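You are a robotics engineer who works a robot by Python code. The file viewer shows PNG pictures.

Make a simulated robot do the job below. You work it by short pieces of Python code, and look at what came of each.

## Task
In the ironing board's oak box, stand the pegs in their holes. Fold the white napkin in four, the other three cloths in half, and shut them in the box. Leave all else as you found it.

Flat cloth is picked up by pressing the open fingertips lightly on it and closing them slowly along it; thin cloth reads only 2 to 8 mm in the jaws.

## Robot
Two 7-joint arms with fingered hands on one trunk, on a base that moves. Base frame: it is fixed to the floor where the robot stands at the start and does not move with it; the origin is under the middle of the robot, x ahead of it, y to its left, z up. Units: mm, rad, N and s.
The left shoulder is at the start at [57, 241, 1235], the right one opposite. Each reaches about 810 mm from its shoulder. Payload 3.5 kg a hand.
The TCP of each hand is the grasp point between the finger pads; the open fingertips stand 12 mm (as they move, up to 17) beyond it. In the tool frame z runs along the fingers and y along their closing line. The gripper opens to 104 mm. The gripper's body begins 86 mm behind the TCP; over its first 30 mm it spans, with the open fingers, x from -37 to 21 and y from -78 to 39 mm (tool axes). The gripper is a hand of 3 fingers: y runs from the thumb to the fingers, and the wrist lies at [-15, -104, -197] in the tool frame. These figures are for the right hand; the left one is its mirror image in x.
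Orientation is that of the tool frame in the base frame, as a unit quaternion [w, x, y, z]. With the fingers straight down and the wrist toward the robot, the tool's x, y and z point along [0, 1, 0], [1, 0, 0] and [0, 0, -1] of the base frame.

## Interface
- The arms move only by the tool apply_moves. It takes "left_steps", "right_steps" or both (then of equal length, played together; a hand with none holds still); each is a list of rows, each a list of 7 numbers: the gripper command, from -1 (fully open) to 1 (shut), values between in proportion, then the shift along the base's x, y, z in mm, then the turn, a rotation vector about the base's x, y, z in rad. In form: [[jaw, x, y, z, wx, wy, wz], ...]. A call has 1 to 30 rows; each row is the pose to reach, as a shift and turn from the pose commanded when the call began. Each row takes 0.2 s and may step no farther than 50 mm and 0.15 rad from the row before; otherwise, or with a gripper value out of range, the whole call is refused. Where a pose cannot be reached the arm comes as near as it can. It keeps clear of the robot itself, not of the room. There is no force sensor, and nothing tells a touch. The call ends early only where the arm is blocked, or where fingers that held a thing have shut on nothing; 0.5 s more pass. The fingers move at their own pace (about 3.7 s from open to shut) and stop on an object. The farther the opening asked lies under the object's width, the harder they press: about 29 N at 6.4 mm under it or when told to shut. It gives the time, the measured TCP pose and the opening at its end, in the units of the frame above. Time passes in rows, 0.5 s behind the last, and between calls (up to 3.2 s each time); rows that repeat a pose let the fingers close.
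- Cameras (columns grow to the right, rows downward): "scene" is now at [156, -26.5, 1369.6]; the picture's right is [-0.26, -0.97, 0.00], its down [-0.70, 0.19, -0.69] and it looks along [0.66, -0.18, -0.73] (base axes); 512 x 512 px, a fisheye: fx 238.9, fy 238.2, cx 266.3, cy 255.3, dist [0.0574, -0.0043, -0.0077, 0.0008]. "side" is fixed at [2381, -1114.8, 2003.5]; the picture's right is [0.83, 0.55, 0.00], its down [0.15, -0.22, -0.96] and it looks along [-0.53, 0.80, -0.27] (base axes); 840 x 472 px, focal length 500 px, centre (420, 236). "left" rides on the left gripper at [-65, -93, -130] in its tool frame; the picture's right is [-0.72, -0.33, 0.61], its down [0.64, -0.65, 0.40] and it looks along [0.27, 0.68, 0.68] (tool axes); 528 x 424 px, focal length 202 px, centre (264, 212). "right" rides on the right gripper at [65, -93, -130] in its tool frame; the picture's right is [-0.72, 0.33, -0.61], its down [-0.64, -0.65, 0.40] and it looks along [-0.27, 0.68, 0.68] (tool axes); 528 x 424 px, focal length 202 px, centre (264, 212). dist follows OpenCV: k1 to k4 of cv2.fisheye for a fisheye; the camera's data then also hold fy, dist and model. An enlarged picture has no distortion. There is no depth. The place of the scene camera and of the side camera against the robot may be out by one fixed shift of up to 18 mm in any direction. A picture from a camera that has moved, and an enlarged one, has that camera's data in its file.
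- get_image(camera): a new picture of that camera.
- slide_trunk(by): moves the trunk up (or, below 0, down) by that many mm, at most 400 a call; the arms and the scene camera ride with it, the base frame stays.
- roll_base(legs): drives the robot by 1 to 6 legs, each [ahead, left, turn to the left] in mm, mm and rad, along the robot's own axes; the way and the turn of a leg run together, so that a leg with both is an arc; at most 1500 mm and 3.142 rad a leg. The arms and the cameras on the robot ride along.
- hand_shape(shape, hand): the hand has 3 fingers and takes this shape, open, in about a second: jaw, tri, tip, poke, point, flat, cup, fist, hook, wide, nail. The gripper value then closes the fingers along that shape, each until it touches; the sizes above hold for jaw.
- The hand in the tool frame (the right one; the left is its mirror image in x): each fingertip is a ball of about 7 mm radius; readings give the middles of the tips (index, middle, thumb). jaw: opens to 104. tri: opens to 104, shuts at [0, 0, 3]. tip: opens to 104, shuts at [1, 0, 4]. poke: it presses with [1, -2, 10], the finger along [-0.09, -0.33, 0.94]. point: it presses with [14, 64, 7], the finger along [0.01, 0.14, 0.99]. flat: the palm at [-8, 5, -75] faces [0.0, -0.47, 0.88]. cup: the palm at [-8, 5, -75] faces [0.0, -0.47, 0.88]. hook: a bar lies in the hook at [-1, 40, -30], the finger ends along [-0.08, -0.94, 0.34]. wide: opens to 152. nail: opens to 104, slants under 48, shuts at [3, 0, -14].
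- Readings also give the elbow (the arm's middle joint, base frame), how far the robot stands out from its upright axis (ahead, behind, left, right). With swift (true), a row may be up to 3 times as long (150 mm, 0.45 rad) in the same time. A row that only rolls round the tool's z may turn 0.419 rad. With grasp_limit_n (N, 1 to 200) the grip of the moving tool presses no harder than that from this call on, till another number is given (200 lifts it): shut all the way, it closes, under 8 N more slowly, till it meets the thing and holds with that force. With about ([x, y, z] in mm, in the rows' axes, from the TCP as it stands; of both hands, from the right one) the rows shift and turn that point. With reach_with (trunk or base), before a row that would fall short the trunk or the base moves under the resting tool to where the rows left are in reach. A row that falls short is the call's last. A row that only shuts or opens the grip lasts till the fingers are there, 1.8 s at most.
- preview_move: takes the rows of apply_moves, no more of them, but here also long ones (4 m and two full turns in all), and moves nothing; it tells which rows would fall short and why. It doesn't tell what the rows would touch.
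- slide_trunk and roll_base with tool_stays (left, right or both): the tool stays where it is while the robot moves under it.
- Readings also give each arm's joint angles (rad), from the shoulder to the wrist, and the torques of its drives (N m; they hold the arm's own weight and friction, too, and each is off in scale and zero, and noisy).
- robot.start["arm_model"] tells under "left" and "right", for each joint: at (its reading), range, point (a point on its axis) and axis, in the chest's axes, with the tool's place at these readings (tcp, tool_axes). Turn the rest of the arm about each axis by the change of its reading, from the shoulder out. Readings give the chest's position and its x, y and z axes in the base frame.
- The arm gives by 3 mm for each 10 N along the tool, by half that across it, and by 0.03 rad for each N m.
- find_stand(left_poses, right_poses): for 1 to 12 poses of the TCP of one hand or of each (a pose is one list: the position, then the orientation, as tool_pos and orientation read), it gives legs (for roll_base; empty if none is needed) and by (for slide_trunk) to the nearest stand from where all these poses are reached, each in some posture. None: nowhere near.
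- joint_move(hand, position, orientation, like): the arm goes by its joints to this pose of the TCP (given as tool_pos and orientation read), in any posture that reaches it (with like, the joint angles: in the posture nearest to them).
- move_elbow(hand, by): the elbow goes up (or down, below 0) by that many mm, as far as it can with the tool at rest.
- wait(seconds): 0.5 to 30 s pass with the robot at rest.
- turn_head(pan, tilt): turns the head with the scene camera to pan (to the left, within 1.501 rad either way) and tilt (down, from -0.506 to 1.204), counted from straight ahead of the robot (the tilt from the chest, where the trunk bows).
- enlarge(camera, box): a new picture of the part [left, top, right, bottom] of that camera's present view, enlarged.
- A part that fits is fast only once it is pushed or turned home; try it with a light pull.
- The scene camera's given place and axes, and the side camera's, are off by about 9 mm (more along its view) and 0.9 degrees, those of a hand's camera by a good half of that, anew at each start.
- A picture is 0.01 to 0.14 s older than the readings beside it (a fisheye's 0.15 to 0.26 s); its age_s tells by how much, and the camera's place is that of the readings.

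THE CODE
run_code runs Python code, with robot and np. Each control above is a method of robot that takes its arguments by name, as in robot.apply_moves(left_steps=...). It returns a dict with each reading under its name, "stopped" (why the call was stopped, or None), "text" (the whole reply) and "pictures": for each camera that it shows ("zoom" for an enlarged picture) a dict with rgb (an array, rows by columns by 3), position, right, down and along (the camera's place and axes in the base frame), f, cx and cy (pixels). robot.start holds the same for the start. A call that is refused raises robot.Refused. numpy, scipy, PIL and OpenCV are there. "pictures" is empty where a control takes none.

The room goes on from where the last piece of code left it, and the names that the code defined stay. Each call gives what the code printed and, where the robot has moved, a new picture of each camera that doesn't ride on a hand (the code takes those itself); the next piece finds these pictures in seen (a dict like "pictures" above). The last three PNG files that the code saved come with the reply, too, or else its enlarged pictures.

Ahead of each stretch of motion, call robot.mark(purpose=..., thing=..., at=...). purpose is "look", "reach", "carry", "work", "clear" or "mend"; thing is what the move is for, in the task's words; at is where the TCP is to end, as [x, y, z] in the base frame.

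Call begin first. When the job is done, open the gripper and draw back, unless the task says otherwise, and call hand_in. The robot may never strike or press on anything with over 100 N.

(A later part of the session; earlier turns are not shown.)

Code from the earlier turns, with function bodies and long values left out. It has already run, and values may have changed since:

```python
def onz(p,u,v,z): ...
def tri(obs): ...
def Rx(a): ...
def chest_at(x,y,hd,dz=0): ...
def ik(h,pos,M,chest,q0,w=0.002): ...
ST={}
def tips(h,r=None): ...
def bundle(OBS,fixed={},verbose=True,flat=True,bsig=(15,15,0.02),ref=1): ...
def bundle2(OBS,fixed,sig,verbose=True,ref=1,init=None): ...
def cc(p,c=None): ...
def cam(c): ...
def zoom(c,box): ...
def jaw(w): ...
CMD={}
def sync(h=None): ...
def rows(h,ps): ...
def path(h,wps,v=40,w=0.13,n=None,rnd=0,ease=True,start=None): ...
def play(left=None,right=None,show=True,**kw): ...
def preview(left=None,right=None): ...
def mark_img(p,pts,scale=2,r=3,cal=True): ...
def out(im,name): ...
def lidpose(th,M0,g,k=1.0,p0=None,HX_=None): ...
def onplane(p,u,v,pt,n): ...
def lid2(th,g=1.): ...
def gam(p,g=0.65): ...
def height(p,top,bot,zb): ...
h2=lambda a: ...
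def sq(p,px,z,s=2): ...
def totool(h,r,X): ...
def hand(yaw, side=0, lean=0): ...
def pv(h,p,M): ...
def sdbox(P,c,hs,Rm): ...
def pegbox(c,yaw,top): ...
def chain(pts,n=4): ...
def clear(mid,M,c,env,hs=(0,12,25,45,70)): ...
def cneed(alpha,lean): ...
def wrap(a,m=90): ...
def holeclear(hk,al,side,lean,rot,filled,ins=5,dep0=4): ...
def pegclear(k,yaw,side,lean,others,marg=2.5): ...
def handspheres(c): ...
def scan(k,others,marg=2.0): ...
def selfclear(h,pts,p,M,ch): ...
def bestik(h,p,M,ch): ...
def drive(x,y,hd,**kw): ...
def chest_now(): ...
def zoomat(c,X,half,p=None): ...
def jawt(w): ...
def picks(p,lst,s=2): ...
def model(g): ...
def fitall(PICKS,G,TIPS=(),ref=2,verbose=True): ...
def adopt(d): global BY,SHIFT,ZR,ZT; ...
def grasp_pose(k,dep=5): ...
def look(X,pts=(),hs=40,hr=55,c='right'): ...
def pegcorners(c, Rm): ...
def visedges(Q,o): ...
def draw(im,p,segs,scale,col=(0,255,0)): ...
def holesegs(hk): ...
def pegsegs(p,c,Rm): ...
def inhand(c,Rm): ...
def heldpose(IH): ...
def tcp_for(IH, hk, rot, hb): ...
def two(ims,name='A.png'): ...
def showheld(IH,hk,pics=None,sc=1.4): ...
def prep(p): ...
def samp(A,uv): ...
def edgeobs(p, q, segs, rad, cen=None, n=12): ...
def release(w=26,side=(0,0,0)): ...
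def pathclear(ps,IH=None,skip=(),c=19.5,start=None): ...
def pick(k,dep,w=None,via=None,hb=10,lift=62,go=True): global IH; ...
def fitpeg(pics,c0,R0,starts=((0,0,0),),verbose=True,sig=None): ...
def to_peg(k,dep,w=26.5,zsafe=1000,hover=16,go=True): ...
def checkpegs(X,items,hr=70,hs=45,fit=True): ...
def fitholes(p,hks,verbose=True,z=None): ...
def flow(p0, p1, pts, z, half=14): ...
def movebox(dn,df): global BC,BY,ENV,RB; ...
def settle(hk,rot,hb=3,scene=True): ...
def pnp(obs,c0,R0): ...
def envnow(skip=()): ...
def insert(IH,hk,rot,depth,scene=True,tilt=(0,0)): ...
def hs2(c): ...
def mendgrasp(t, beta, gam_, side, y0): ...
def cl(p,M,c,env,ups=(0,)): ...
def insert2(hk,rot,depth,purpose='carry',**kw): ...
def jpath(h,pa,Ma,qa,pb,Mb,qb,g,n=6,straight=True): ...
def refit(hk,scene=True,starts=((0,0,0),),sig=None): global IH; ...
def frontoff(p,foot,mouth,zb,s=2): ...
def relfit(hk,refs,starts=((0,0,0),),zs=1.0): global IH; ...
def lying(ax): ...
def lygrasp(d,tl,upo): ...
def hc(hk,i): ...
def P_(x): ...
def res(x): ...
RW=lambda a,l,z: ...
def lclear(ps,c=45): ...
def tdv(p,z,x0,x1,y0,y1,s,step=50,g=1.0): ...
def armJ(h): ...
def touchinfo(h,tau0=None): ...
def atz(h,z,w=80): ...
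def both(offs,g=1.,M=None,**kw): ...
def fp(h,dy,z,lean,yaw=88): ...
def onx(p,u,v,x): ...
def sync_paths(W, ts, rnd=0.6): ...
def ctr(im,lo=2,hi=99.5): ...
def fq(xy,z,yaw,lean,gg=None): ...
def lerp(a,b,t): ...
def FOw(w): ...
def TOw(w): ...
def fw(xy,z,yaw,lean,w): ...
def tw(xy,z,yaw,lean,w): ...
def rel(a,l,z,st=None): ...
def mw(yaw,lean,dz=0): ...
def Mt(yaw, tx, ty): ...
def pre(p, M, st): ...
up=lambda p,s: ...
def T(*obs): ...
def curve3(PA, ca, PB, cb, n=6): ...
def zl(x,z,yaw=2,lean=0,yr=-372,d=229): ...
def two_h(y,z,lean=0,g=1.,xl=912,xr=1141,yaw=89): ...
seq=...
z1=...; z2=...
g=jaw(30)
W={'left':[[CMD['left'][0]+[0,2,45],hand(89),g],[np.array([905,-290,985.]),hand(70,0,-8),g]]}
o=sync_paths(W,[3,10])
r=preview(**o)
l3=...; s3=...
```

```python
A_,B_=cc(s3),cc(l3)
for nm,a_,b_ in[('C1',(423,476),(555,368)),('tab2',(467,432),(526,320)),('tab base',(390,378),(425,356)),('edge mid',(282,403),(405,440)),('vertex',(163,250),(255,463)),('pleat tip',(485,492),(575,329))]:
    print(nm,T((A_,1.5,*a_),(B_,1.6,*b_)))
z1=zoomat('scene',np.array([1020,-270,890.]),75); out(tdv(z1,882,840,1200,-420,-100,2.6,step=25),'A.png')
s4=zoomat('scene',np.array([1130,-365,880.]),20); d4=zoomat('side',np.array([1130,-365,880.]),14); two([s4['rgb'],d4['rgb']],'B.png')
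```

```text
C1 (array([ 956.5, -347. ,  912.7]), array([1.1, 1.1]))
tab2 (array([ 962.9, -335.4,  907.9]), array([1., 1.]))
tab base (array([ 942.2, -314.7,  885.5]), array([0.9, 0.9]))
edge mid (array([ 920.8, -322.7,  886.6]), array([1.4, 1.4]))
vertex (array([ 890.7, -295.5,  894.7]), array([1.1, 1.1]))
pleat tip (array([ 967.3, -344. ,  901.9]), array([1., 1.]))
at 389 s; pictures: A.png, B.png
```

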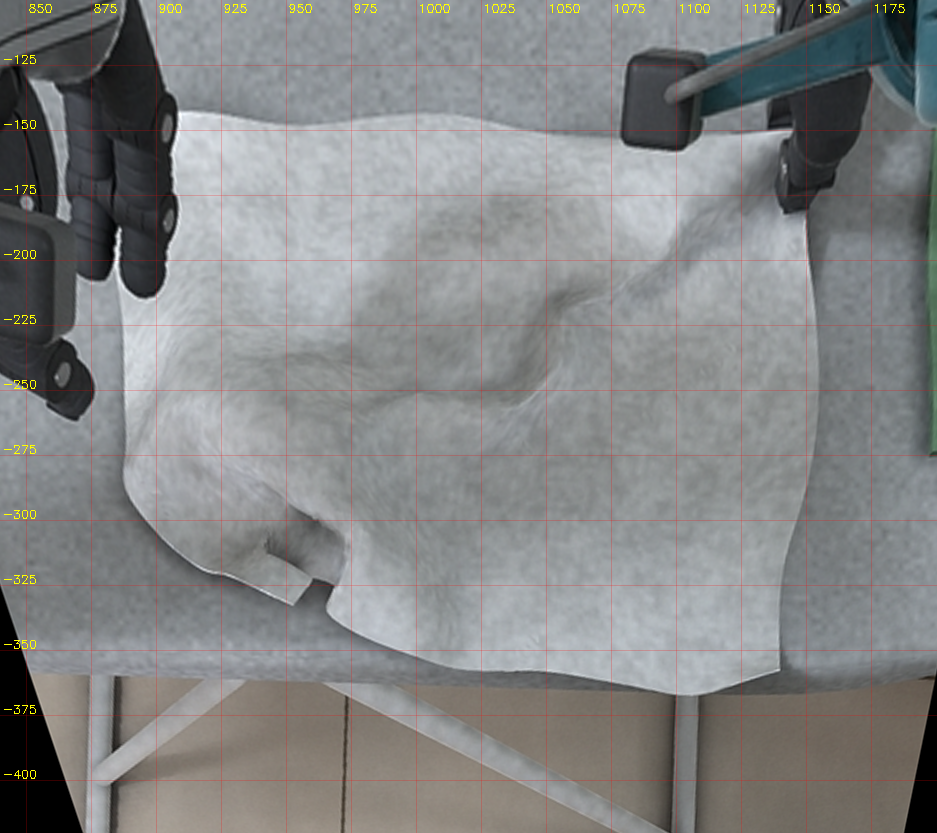

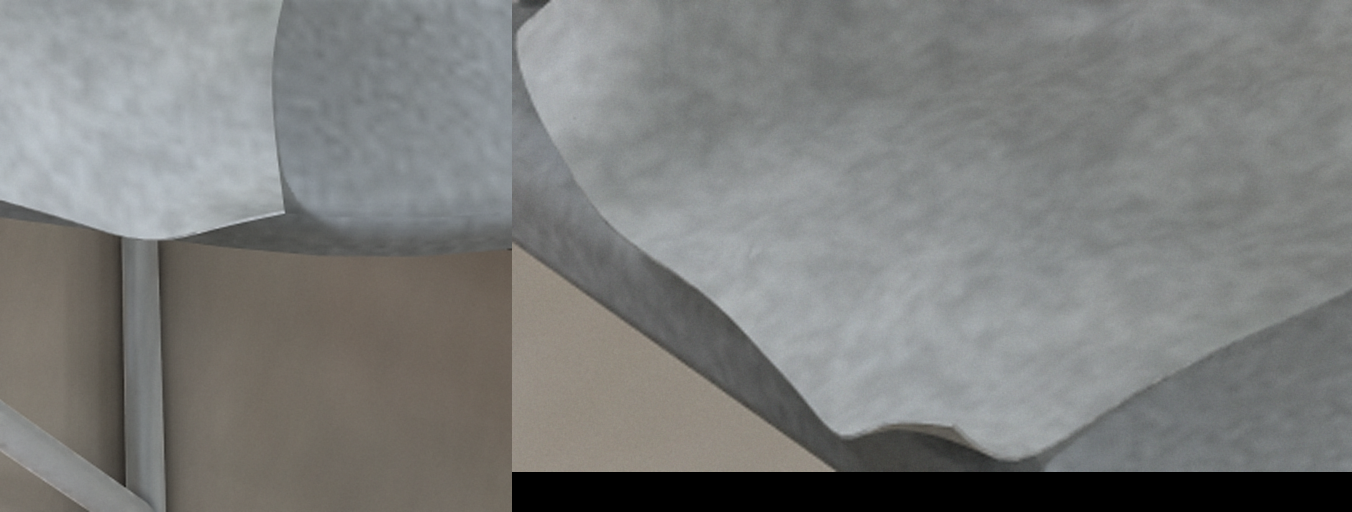

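```python
PL=np.array([950.,-334.]); ML=hand(110,0,0); g=jaw(34)
W={'left':[[np.r_[PL+[-8,4],950],hand(100,0,-3),g],[np.r_[PL,925],ML,g],[np.r_[PL,901],ML,g]]}
o=sync_paths(W,[6,9,12],rnd=.4); r=preview(**o)
if 'every row' in r['text']:
    robot.mark(purpose='reach',thing='white napkin',at=[float(PL[0]),float(PL[1]),901.])
    play(**o); print(tips('left').round(1))
    X=np.array([950,-330,897.])
    s3=zoomat('scene',X,28); l3=zoomat('left',X,70)
    two([ctr(s3['rgb']),ctr(l3['rgb'])],'A.png')
```

```text
every row is in reach
left fingertips at the last pose, as now bent (base frame): [[949.0, -311.0, 897.0], [933.0, -317.0, 897.0], [959.0, -356.0, 898.0]]
t 391.5 left [ 951.1 -333.9  901.4] err [1.1 0.1 0.4] [-0.1 -0.2 -0.2] w 34.0 q [1.332, 0.45, -1.761, 2.229, 0.574, -1.859, 2.119] elb [697.0, -390.0, 1131.0] chest [1041.3, -678.2, 1234.0]
[[ 948.7 -308.9  897.3]
 [ 933.  -315.4  897.3]
 [ 959.7 -356.3  898.6]]
at 392 s; pictures: scene, side, A.png
```

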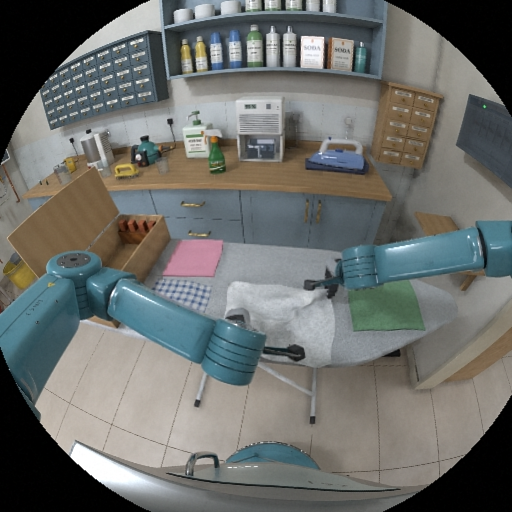

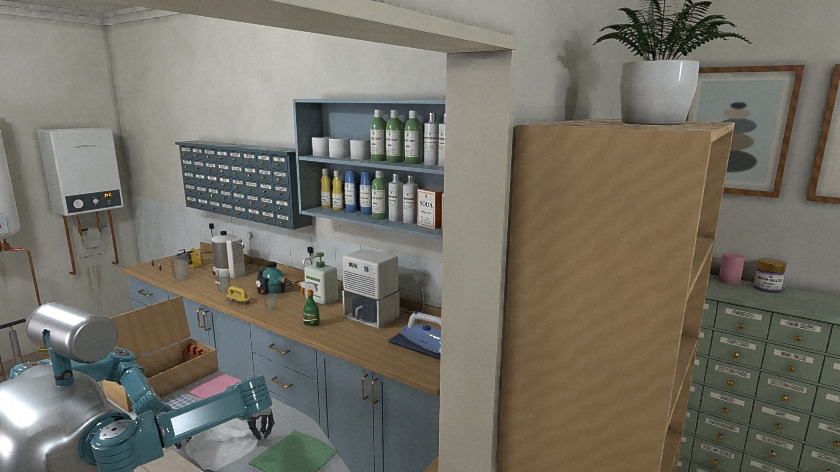

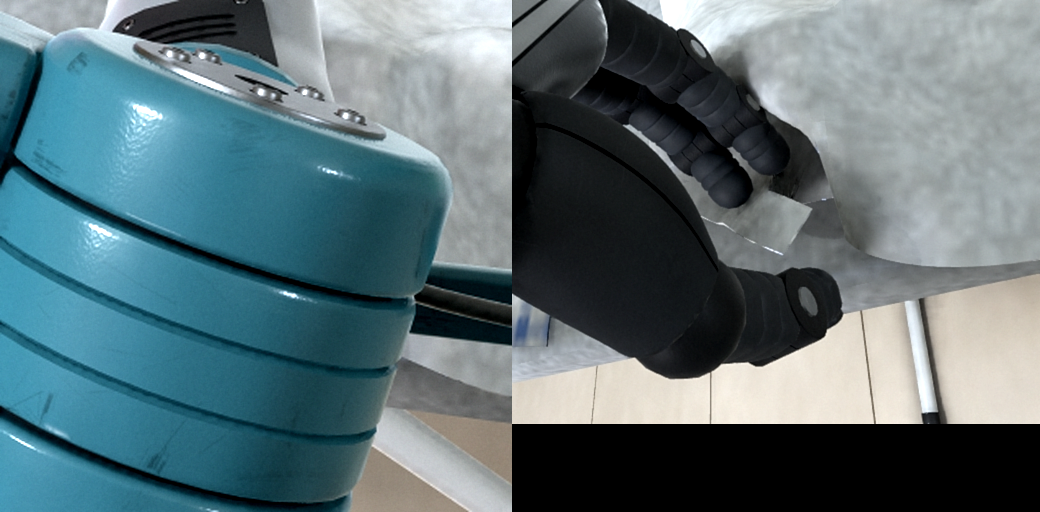

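```python
for z in(915,905,895,885): print(z,onz(cc(l3),783-512,254,z).round(1),onz(cc(l3),812-512,209,z).round(1),onz(cc(l3),705-512,217,z).round(1))
d3=zoomat('side',np.array([950,-335,897.]),14); out(ctr(d3['rgb']),'B.png')
```

```text
915 [ 963.4 -350.7  915. ] [ 973.3 -341.8  915. ] [ 937.8 -333.1  915. ]
905 [ 956.6 -346.5  905. ] [ 967.3 -336.9  905. ] [ 929.  -327.6  905. ]
895 [ 949.8 -342.4  895. ] [ 961.3 -332.   895. ] [ 920.1 -322.   895. ]
885 [ 943.1 -338.3  885. ] [ 955.3 -327.2  885. ] [ 911.3 -316.4  885. ]
at 392 s; pictures: B.png
```

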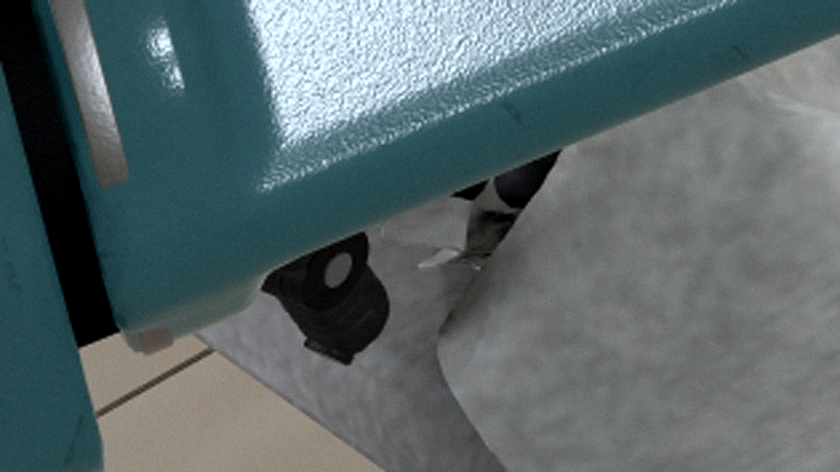

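```python
print(tri([(cc(l3),783-512,254),(cc(d3),418,267)]), tri([(cc(l3),812-512,209),(cc(d3),462,250)]))
print(T((A_,1.5,423,476),(B_,1.6,555,368)))
```

```text
(array([ 945.89, -337.08,  887.83]), array([2.5, 2.5])) (array([ 963.68, -334.17,  899.01]), array([0.17, 0.17]))
(array([ 956.5, -347. ,  912.7]), array([1.1, 1.1]))
at 392 s; pictures: none, as the robot has not moved
```

```python
g=jaw(34)
MOl=np.array([11,24.6,4.2])   # left middle fingertip in the tool frame
def lm(xy,z,yaw,side,lean):
    M=hand(yaw,side,lean); return [np.r_[xy,z]-M@MOl,M,g]
print(hand(100,15,0)@np.array([17,0,0.]))
play(right=[[CMD['right'][0].copy(),CMD['right'][1],jaw(32)]])
sd=15 if (hand(100,15,0)@np.array([17,0,0.]))[2]<0 else -15
W={'right':[[CMD['right'][0]+[0,2,40],hand(89,0,-4),jaw(32)],fw([1124,-295],925,90,-16,32),fw([1122,-312],903,90,-16,32),fw([1122,-312],886.3,90,-16,32)],
   'left':[[CMD['left'][0]+[-2,1,4],hand(108,sd*.3,-4),g],lm([927,-315],900,104,sd,-14),lm([926,-315],895,104,sd,-14),lm([926,-315],886.6,104,sd,-14)]}
o=sync_paths(W,[3,10,13,16],rnd=.4); r=preview(**o)
if 'every row' in r['text']:
    robot.mark(purpose='work',thing='white napkin',at=[1122.,-365.,897.])
    play(**o)
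    for h in W: touchinfo(h); print(tips(h).round(1))
    a=zoomat('left',np.array([930,-320,890.]),80); b=zoomat('right',np.array([1120,-335,885.]),90); two([a['rgb'],b['rgb']],'A.png')
```

```text
[-16.17  -2.85   4.4 ]
t 392.6 right [1141.7 -173.9  901.9] err [ 0.7  0.1 -0.1] [0.1 0.1 0.2] w 32.2 q [1.768, 0.391, -2.142, 1.717, 0.812, -0.99, 1.73] elb [1377.0, -373.0, 1242.0] chest [1041.3, -678.1, 1234.0]
every row is in reach
left fingertips at the last pose, as now bent (base frame): [[943.0, -311.0, 891.0], [927.0, -315.0, 887.0], [945.0, -359.0, 902.0]]
right fingertips at the last pose, as now bent (base frame): [[1116.0, -312.0, 887.0], [1133.0, -312.0, 887.0], [1123.0, -357.0, 900.0]]
t 396.3 left [ 940.5 -334.8  899.7] err [1.18 0.43 0.57] [ 0.3  0.1 -0.1] w 34.3 q [1.288, 0.785, -1.66, 2.281, 0.66, -1.339, 1.908] elb [610.0, -440.0, 1142.0] chest [1041.3, -678.5, 1235.0]
t 396.3 right [1122.3 -333.3  897.3] err [0.3  0.23 0.46] [ 0.3 -0.  -0.1] w 32.9 q [1.805, 0.403, -2.14, 2.112, 0.991, -1.154, 1.894] elb [1380.0, -375.0, 1254.1] chest [1041.3, -678.5, 1235.0]
right cmd z 896.8 err 0.46 tips z [887.7 887.7 900.4]
[[1116.9 -311.7  887.7]
 [1133.  -312.2  887.7]
 [1122.3 -357.9  900.4]]
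left cmd z 899.1 err 0.57 tips z [891.9 887.7 902.6]
[[ 943.4 -310.8  891.9]
 [ 927.5 -315.4  887.7]
 [ 946.  -358.2  902.6]]
at 396 s; pictures: scene, side, A.png
```

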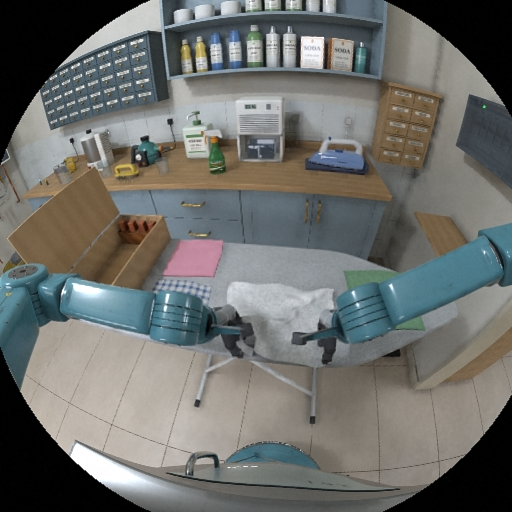

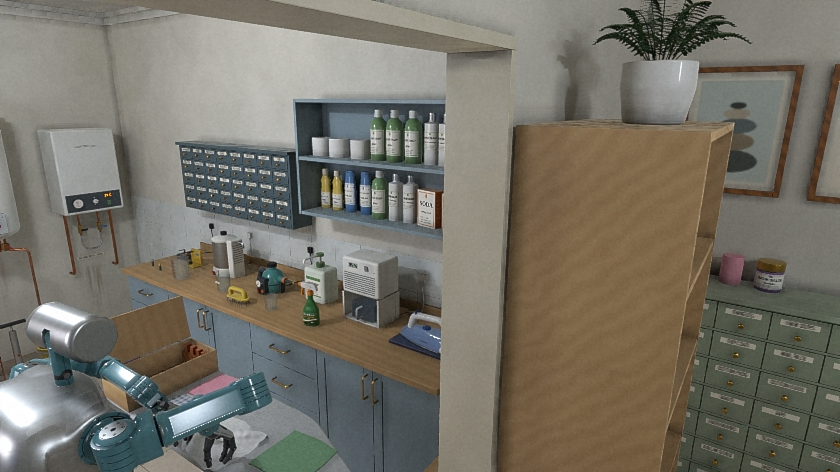

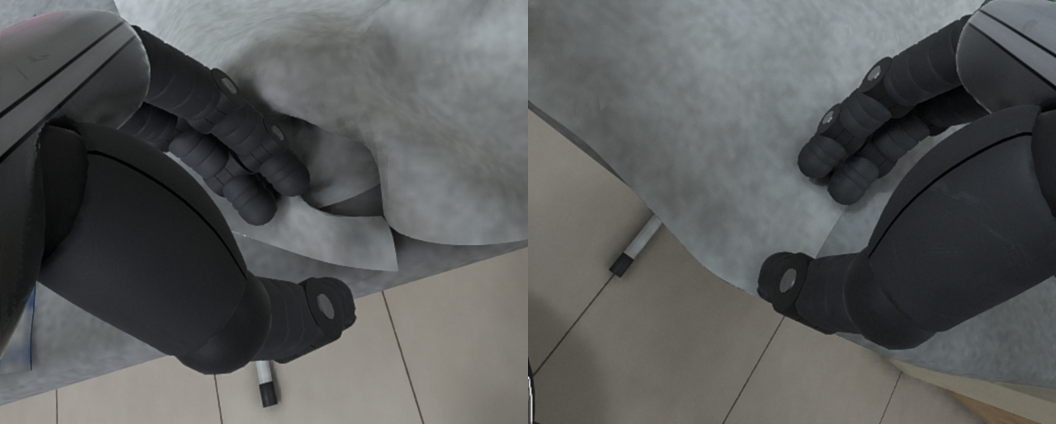

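```python
W={'right':[fw([1122,-313],885.2,90,-16,32),fw([1128,-328],885.2,90,-16,32),fw([1134,-342],885.2,90,-16,32)],
   'left':[lm([924,-316],885.3,104,sd,-14),lm([897,-329],885.3,97,sd,-14),lm([870,-339],885.3,90,sd,-14)]}
o=sync_paths(W,[1.5,6,11],rnd=.3); r=preview(**o)
if 'every row' in r['text']:
    play(**o)
    for h in W: touchinfo(h); print(tips(h).round(1))
    a=zoomat('left',np.array([890,-345,890.]),110); b=zoomat('right',np.array([1130,-355,885.]),110); two([a['rgb'],b['rgb']],'A.png')
    z1=zoomat('scene',np.array([1010,-280,890.]),85); out(z1['rgb'],'C.png')
```

```text
every row is in reach
left fingertips at the last pose, as now bent (base frame): [[887.0, -339.0, 890.0], [871.0, -339.0, 886.0], [878.0, -386.0, 901.0]]
right fingertips at the last pose, as now bent (base frame): [[1128.0, -342.0, 885.0], [1145.0, -342.0, 885.0], [1135.0, -387.0, 899.0]]
t 398.9 left [ 880.1 -361.3  899.9] err [2.07 0.55 2.07] [ 0.5 -0.3 -0.4] w 34.5 q [1.326, 1.082, -1.728, 2.368, 0.719, -1.056, 1.543] elb [549.0, -500.0, 1171.0] chest [1041.6, -678.5, 1234.9]
t 398.9 right [1134.8 -362.   896.9] err [0.8  1.53 1.16] [0.3 0.1 0.1] w 34.0 q [1.796, 0.447, -2.154, 2.231, 0.927, -1.204, 1.969] elb [1393.0, -379.0, 1251.0] chest [1041.6, -678.5, 1234.9]
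right cmd z 895.7 err 1.16 tips z [887.4 887.3 900. ]
[[1129.1 -340.4  887.4]
 [1145.4 -340.9  887.3]
 [1134.8 -386.6  900. ]]
left cmd z 897.8 err 2.07 tips z [892.2 888.  902.7]
[[ 888.8 -338.7  892.2]
 [ 872.4 -339.2  888. ]
 [ 879.6 -385.3  902.7]]
at 399 s; pictures: scene, side, A.png, C.png
```

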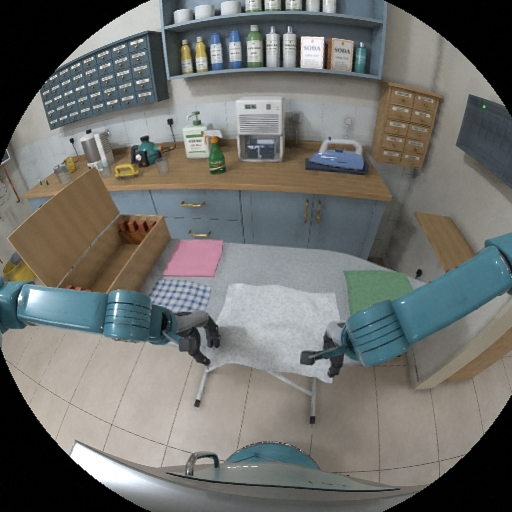

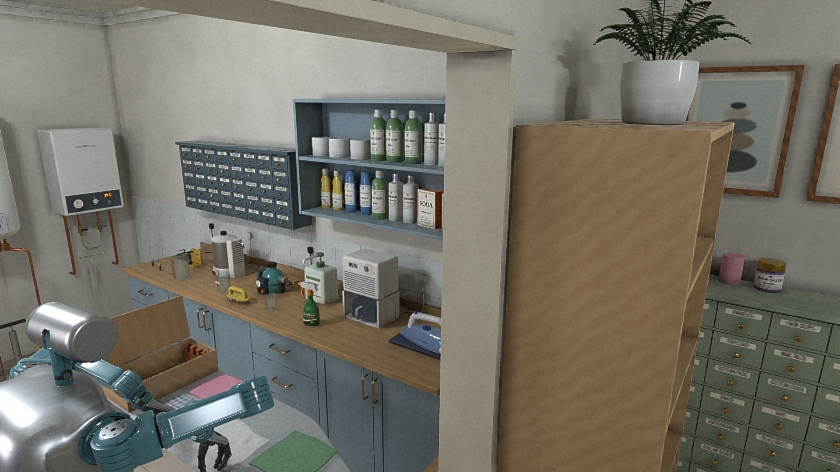

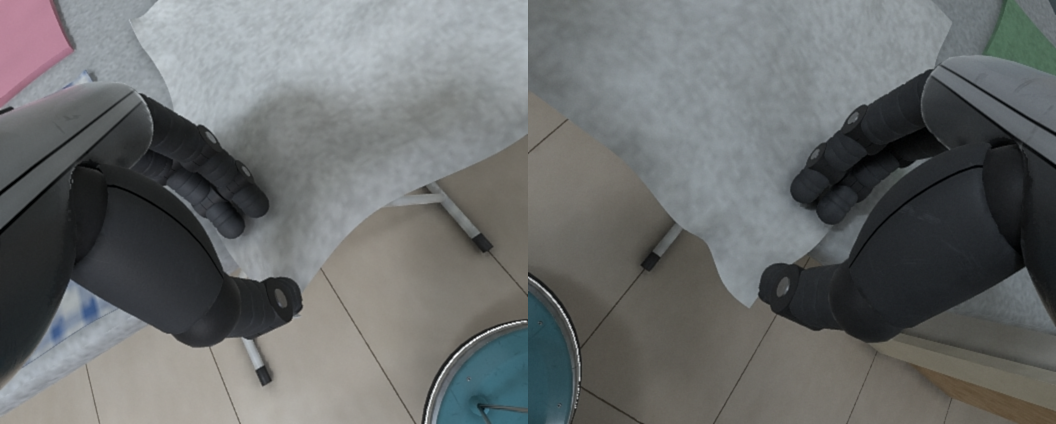

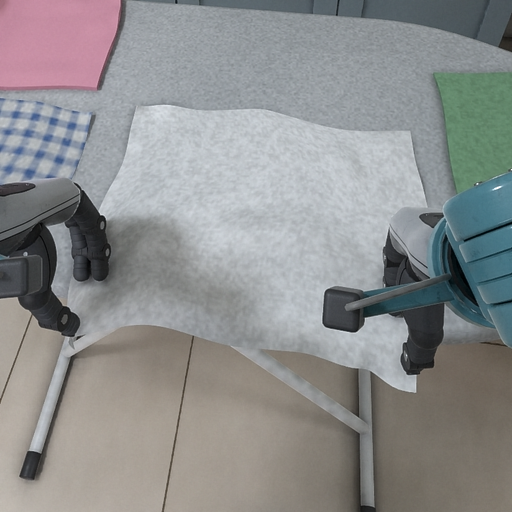

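```python
s4=zoomat('scene',np.array([1130,-380,880.]),22); r4=zoomat('right',np.array([1130,-385,875.]),60); d4=zoomat('side',np.array([1130,-380,880.]),14)
two([ctr(s4['rgb']),ctr(r4['rgb'])],'A.png'); out(ctr(d4['rgb']),'B.png')
s5=zoomat('scene',np.array([885,-375,880.]),22); l5=zoomat('left',np.array([885,-378,875.]),60)
two([ctr(s5['rgb']),ctr(l5['rgb'])],'C.png')
print(onz(cc(z1),136,106,882),onz(cc(z1),411,131,882))
```

```text
[ 877.58 -152.87  882.  ] [1163.37 -159.99  882.  ]
at 399 s; pictures: A.png, B.png, C.png
```

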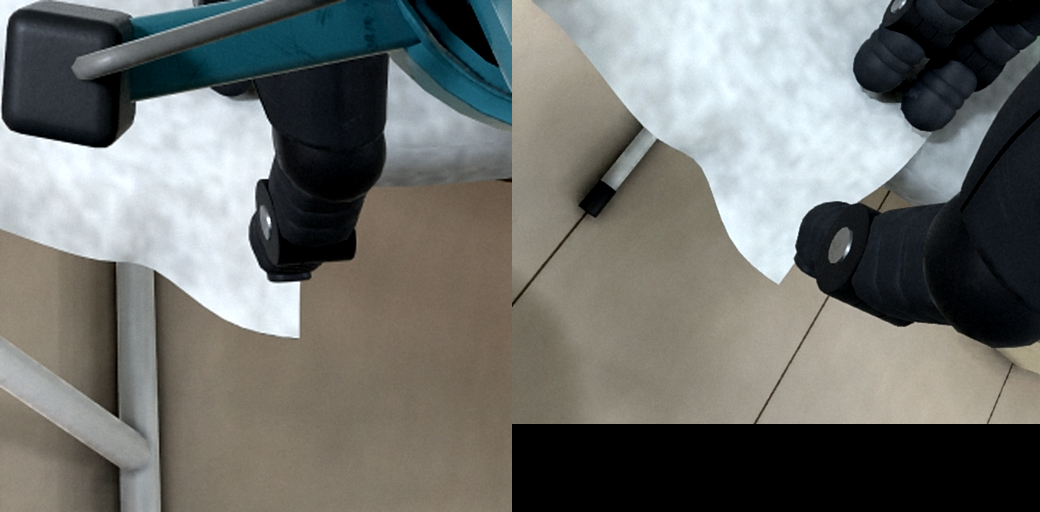

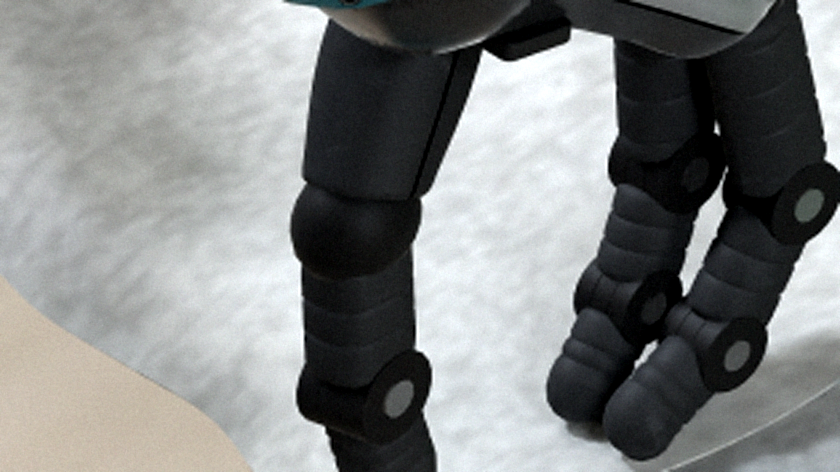

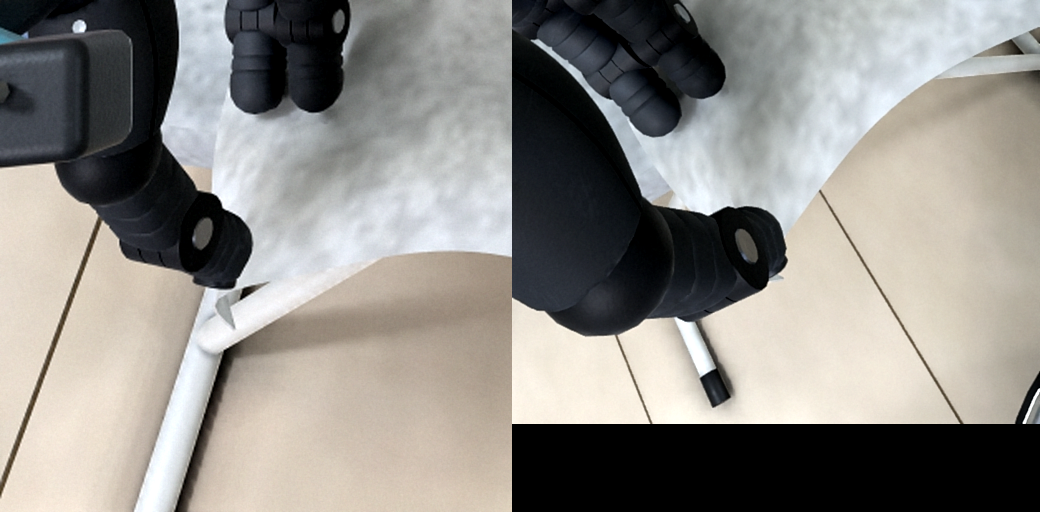

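```python
print('C4',tri([(cc(s4),299,338),(cc(r4),779-512,284)]))
print('near edge R'); print(curve3(cc(s4),[(260,333),(215,315),(155,270),(100,258),(20,235)],cc(r4),[(267,284),(228,252),(205,205),(185,160),(135,130),(70,55),(20,0)]))
print('C1',tri([(cc(s5),234,329),(cc(l5),783-512,277)]))
print('near edge L'); print(curve3(cc(s5),[(260,285),(300,275),(350,263),(420,252),(500,256)],cc(l5),[(275,235),(300,200),(335,155),(380,105),(440,72),(527,30)]))
print('side edge L'); print(curve3(cc(s5),[(213,170),(214,190),(222,100)],cc(l5),[(180,205),(150,175),(118,130),(100,100)]))
```

```text
C4 (array([1142.56, -397.15,  870.2 ]), array([0.31, 0.31]))
near edge R
[[1133.7 -396.9  870.9    0.1]
 [1123.9 -393.5  868.9    0.1]
 [1108.6 -388.9  880.4    0. ]
 [1095.6 -388.2  882.2    0. ]
 [1076.9 -385.6  883.8    0.3]]
C1 (array([ 876.33, -389.58,  859.53]), array([0.74, 0.74]))
near edge L
[[ 886.  -384.8  878.9    0. ]
 [ 895.  -381.1  877.9    0. ]
 [ 907.  -377.5  879.     0.1]
 [ 923.6 -372.7  877.8    0. ]
 [ 949.2 -383.4  909.1    0. ]]
side edge L
[[ 863.  -354.7  870.3    0.1]
 [ 863.7 -358.4  866.9    0. ]
 [ 860.2 -336.9  871.9    0.1]]
at 399 s; pictures: none, as the robot has not moved
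```

```python
g=jaw(44)
CL=np.array([884.,-375,879]); CR=np.array([1125.,-382,877]); Mo=hand(89,0,38)
st=(1010,-845,np.radians(90))
for h,p in(('left',CL),('right',CR)):
    q,e,er,pts=ik(h,p,Mo,chest_at(*st),np.array(ST[h+'_joint angles'])); print(h,q,e,er,pts[3].round(),pts[5].round())
W={'left':[[CMD['left'][0]+[0,0,22],hand(90,sd*.4,-10),g]],'right':[[CMD['right'][0]+[0,0,22],hand(90,0,-11),g]]}
robot.mark(purpose='reach',thing='white napkin',at=[float(v) for v in CR])
play(**sync_paths(W,[4],rnd=0))
drive(*st)
W={h:[[p+[0,-48,6],hand(89,0,25),g],[p+[0,-26,-3],Mo,g],[p+[0,0,0],Mo,g]] for h,p in(('left',CL),('right',CR))}
o=sync_paths(W,[8,11,15],rnd=.4); r=preview(**o)
```

```text
left [ 0.99  0.67 -1.83  2.05 -0.58 -1.49  1.85] 0.00901101985367753 1.8813944242008053e-05 [ 604. -595. 1069.] [ 865. -578.  970.]
right [ 1.4   0.4  -2.34  2.04 -0.28 -1.76  2.26] 0.003092707138247573 8.912416720088699e-06 [1349. -518. 1138.] [1137. -586.  968.]
t 400.6 left [ 879.3 -361.6  920.2] err [1.27 0.25 0.37] [ 0.   0.1 -0.1] w 43.5 q [1.379, 0.974, -1.716, 2.445, 0.684, -1.349, 1.621] elb [569.0, -472.0, 1174.0] chest [1041.4, -678.6, 1236.1]
t 400.6 right [1134.7 -363.5  917.7] err [ 0.7   0.03 -0.04] [-0.1  0.2  0.1] w 43.7 q [1.836, 0.445, -2.15, 2.316, 0.869, -1.274, 2.051] elb [1392.0, -380.0, 1264.0] chest [1041.4, -678.6, 1236.1]
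t 402.6 stopped None base [1010.4, -847.2, 1.568]
  left [845.9, -491.3, 919.8] [0.052, 0.002, 0.995, -0.087] w 43.5 q [1.379, 0.974, -1.716, 2.443, 0.684, -1.347, 1.62] elb [536.0, -604.0, 1174.0]
  right [1101.3, -492.0, 917.4] [-0.001, -0.003, 0.995, -0.098] w 43.7 q [1.836, 0.445, -2.15, 2.314, 0.871, -1.274, 2.049] elb [1359.0, -508.0, 1264.0]
every row is in reach
left fingertips at the last pose, as now bent (base frame): [[890.0, -350.0, 894.0], [873.0, -350.0, 894.0], [884.0, -396.0, 859.0]]
right fingertips at the last pose, as now bent (base frame): [[1119.0, -357.0, 892.0], [1136.0, -357.0, 892.0], [1125.0, -404.0, 856.0]]
at 403 s; pictures: scene, side
```

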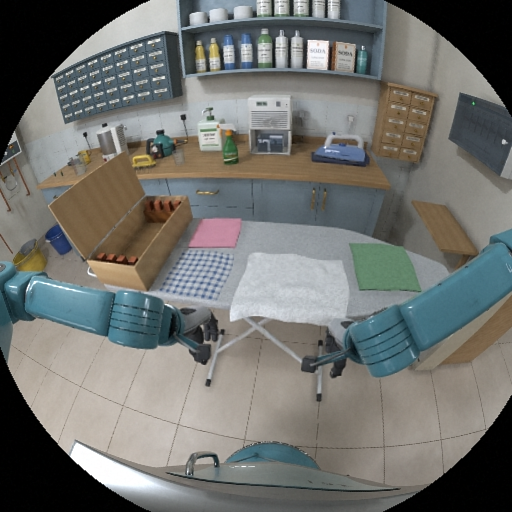

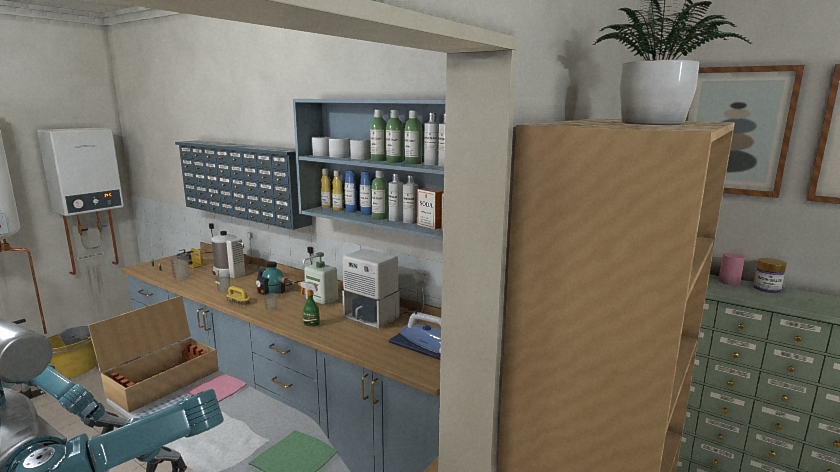

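```python
W={h:[[p+[0,-48,6],hand(89,0,25),g],[p+[0,-26,-3],Mo,g]] for h,p in(('left',CL),('right',CR))}
play(**sync_paths(W,[8,12],rnd=.4))
s4=zoomat('scene',np.array([1125,-385,878.]),22); r4=zoomat('right',np.array([1125,-388,875.]),70)
two([ctr(s4['rgb']),ctr(r4['rgb'])],'A.png')
s5=zoomat('scene',np.array([885,-378,878.]),22); l5=zoomat('left',np.array([885,-380,875.]),70)
two([ctr(s5['rgb']),ctr(l5['rgb'])],'C.png')
z1=zoomat('scene',np.array([1010,-280,890.]),70); out(tdv(z1,881,840,1200,-420,-100,2.6,step=25),'B.png')
```

```text
t 405.5 left [ 884.3 -402.5  875.8] err [ 0.3 -1.5 -0.2] [ 0.1 -0.1 -0.1] w 43.5 q [1.066, 0.646, -1.99, 2.108, -0.579, -1.614, 1.929] elb [609.0, -584.0, 1078.0] chest [1009.4, -808.4, 1235.9]
t 405.5 right [1124.7 -409.1  874.8] err [-0.3 -1.1  0.8] [ 0.2 -0.   0. ] w 43.7 q [1.265, 0.469, -2.241, 2.093, -0.41, -1.801, 2.128] elb [1367.0, -541.0, 1106.0] chest [1009.4, -808.4, 1235.9]
at 405 s; pictures: scene, side, A.png, C.png, B.png
```

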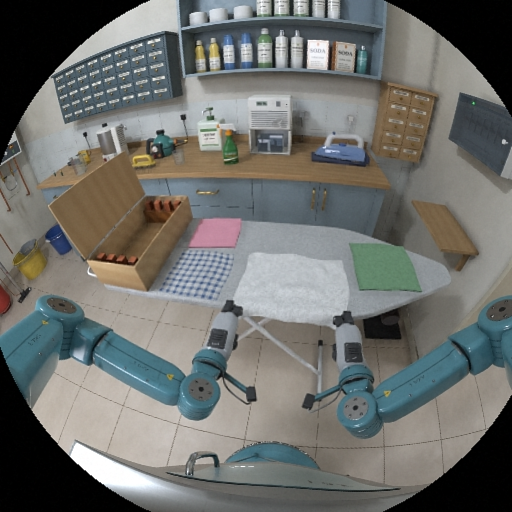

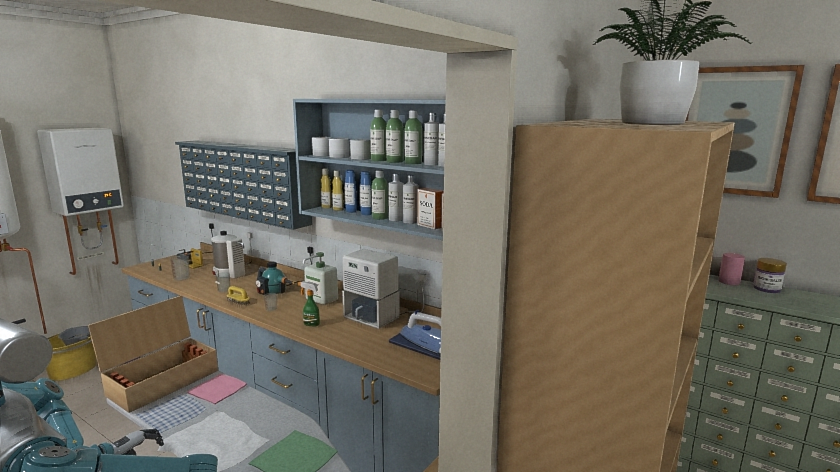

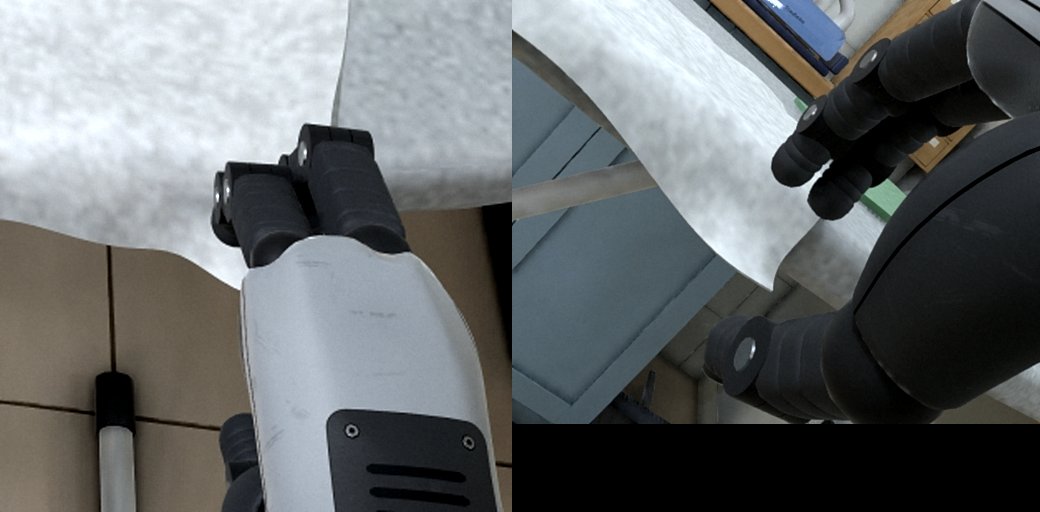

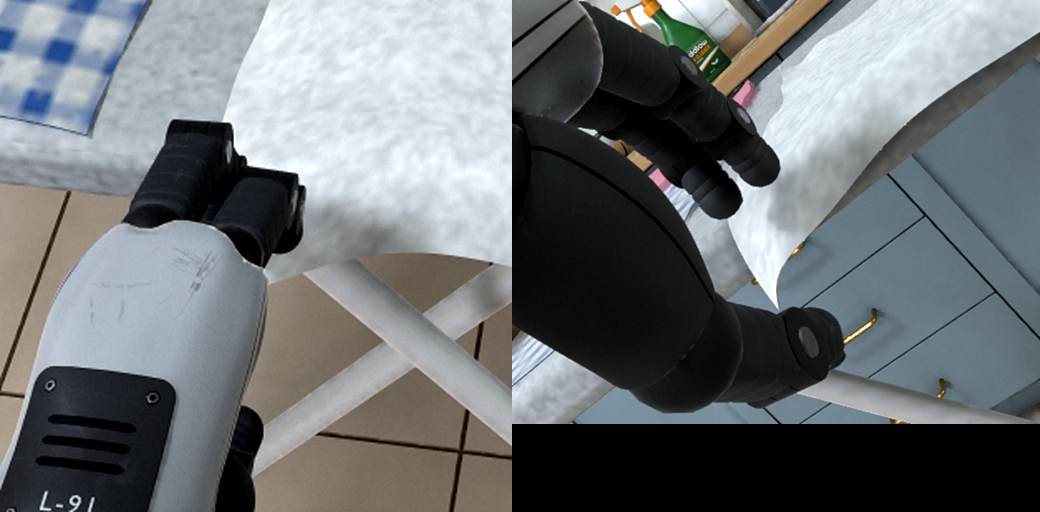

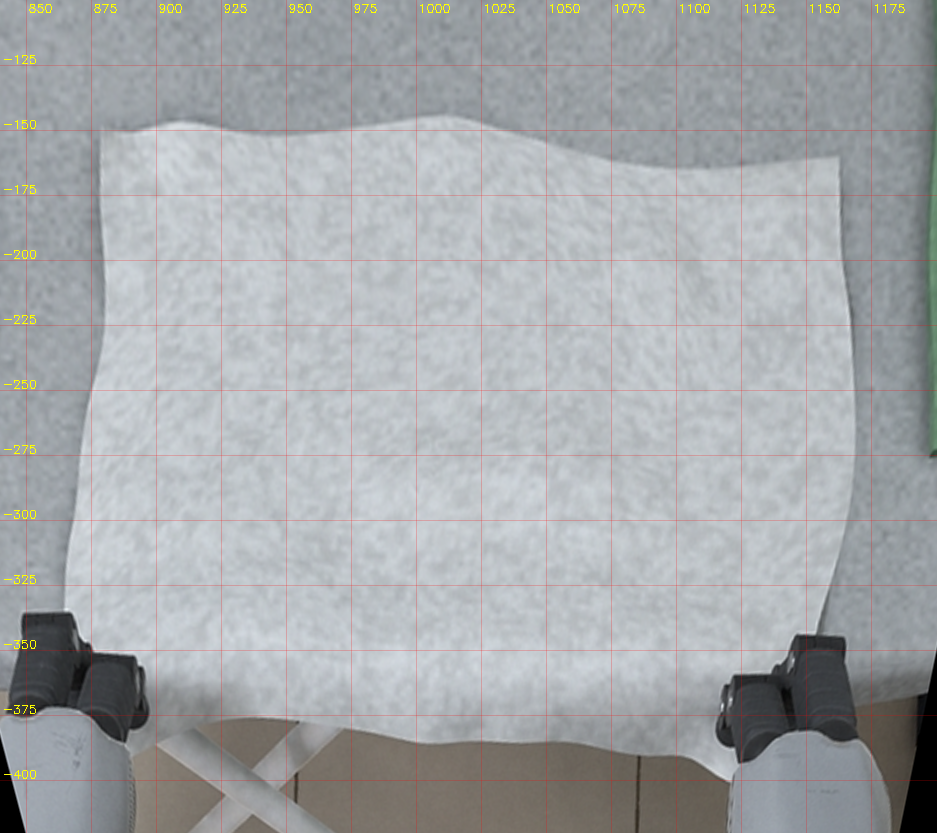

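```python
import inspect
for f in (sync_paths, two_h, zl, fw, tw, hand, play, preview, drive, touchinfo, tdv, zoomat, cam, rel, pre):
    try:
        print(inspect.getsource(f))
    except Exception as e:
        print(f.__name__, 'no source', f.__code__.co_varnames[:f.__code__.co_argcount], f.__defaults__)
print(CMD)
pl=cam('left'); pr=cam('right'); ps=cam('scene')
out(up(pl,2),'a'); out(up(pr,2),'b'); out(up(ps,2),'c')
```

```text
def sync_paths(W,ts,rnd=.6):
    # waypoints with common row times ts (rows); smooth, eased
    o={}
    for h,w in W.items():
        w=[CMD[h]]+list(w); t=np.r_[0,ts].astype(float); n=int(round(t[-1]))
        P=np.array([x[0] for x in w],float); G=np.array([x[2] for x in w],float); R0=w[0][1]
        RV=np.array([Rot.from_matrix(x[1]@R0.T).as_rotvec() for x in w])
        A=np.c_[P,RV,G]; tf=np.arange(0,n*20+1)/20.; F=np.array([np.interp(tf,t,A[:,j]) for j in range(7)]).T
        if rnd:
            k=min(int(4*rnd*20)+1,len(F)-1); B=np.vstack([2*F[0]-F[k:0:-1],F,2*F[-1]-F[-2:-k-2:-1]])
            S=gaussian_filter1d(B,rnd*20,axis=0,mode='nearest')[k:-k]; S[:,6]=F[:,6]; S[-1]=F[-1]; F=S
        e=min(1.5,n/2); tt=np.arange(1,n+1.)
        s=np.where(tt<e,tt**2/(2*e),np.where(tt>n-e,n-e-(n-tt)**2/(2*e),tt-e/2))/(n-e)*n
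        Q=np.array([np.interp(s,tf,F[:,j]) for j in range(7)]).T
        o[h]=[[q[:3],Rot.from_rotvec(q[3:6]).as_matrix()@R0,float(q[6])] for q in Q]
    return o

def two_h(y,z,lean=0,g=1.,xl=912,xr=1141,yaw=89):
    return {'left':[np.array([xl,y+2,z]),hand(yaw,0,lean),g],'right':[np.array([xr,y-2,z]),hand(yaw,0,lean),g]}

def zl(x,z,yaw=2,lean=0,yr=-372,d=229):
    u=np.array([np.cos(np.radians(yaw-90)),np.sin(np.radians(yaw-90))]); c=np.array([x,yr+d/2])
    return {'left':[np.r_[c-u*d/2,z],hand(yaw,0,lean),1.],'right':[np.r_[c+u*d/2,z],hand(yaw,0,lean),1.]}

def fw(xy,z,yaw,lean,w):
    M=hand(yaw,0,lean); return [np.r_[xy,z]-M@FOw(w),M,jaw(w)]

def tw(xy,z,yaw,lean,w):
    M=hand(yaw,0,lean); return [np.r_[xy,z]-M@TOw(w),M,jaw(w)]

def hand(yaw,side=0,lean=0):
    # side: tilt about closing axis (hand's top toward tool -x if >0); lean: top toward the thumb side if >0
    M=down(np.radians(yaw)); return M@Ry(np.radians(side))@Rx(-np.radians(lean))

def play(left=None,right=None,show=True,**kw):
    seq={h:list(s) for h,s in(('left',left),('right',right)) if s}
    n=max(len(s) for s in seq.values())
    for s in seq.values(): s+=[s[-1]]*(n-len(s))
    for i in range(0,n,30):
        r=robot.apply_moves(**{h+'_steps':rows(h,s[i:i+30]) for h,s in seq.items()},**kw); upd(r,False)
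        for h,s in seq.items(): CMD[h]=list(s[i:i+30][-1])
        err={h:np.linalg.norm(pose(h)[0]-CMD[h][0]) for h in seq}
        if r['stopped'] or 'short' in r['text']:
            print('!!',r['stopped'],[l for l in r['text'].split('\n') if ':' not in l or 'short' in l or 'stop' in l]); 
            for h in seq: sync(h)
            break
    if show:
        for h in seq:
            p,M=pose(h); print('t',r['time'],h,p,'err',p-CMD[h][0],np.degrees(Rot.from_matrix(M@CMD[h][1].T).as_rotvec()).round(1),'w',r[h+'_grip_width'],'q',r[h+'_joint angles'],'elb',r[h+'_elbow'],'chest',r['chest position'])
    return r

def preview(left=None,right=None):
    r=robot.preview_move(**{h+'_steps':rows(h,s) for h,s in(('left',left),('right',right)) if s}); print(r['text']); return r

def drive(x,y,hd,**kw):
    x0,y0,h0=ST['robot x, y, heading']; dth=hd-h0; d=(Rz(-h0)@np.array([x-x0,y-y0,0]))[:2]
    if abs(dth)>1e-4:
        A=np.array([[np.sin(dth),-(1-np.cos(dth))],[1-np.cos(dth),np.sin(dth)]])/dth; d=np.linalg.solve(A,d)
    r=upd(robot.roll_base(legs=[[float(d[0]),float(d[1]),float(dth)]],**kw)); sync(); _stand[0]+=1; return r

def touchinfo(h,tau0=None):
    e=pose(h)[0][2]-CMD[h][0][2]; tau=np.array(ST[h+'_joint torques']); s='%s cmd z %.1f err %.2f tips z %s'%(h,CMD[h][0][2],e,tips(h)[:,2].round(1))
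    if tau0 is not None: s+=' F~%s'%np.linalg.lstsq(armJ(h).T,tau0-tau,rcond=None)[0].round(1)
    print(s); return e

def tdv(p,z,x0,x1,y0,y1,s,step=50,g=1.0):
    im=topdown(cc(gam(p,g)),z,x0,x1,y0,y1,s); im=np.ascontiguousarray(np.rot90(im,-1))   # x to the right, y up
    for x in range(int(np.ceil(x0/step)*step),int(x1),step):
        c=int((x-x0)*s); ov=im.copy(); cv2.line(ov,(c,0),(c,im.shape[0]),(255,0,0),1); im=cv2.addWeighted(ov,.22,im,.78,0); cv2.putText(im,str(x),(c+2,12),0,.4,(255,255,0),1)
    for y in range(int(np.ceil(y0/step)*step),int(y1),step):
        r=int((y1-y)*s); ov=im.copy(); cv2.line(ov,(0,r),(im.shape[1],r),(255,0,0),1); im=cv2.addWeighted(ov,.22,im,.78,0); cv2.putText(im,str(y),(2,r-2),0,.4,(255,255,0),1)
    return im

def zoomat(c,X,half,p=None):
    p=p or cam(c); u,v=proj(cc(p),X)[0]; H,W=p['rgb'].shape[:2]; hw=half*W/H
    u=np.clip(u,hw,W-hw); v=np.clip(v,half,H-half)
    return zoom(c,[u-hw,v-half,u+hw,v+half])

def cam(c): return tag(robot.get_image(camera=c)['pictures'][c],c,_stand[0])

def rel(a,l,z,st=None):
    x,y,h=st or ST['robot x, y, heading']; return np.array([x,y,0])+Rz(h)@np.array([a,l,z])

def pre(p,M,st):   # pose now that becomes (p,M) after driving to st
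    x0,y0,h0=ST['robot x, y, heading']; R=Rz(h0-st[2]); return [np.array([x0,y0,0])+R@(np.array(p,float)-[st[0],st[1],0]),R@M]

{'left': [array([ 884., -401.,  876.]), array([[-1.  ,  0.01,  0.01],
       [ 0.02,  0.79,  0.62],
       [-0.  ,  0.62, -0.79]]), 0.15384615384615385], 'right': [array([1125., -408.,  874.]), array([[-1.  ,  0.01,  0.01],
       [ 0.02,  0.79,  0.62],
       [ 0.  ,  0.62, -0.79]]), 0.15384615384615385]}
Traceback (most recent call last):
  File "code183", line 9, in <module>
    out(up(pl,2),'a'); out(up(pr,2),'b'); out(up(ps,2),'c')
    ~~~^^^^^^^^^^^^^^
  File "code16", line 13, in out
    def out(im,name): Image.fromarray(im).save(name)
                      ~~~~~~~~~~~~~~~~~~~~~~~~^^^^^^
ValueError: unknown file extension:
at 405 s; pictures: none, as the robot has not moved
```

```python
out(up(pl,2),'a.png'); out(up(pr,2),'b.png'); out(up(ps,2),'c.png')
```

```text
at 405 s; pictures: a.png, b.png, c.png
```

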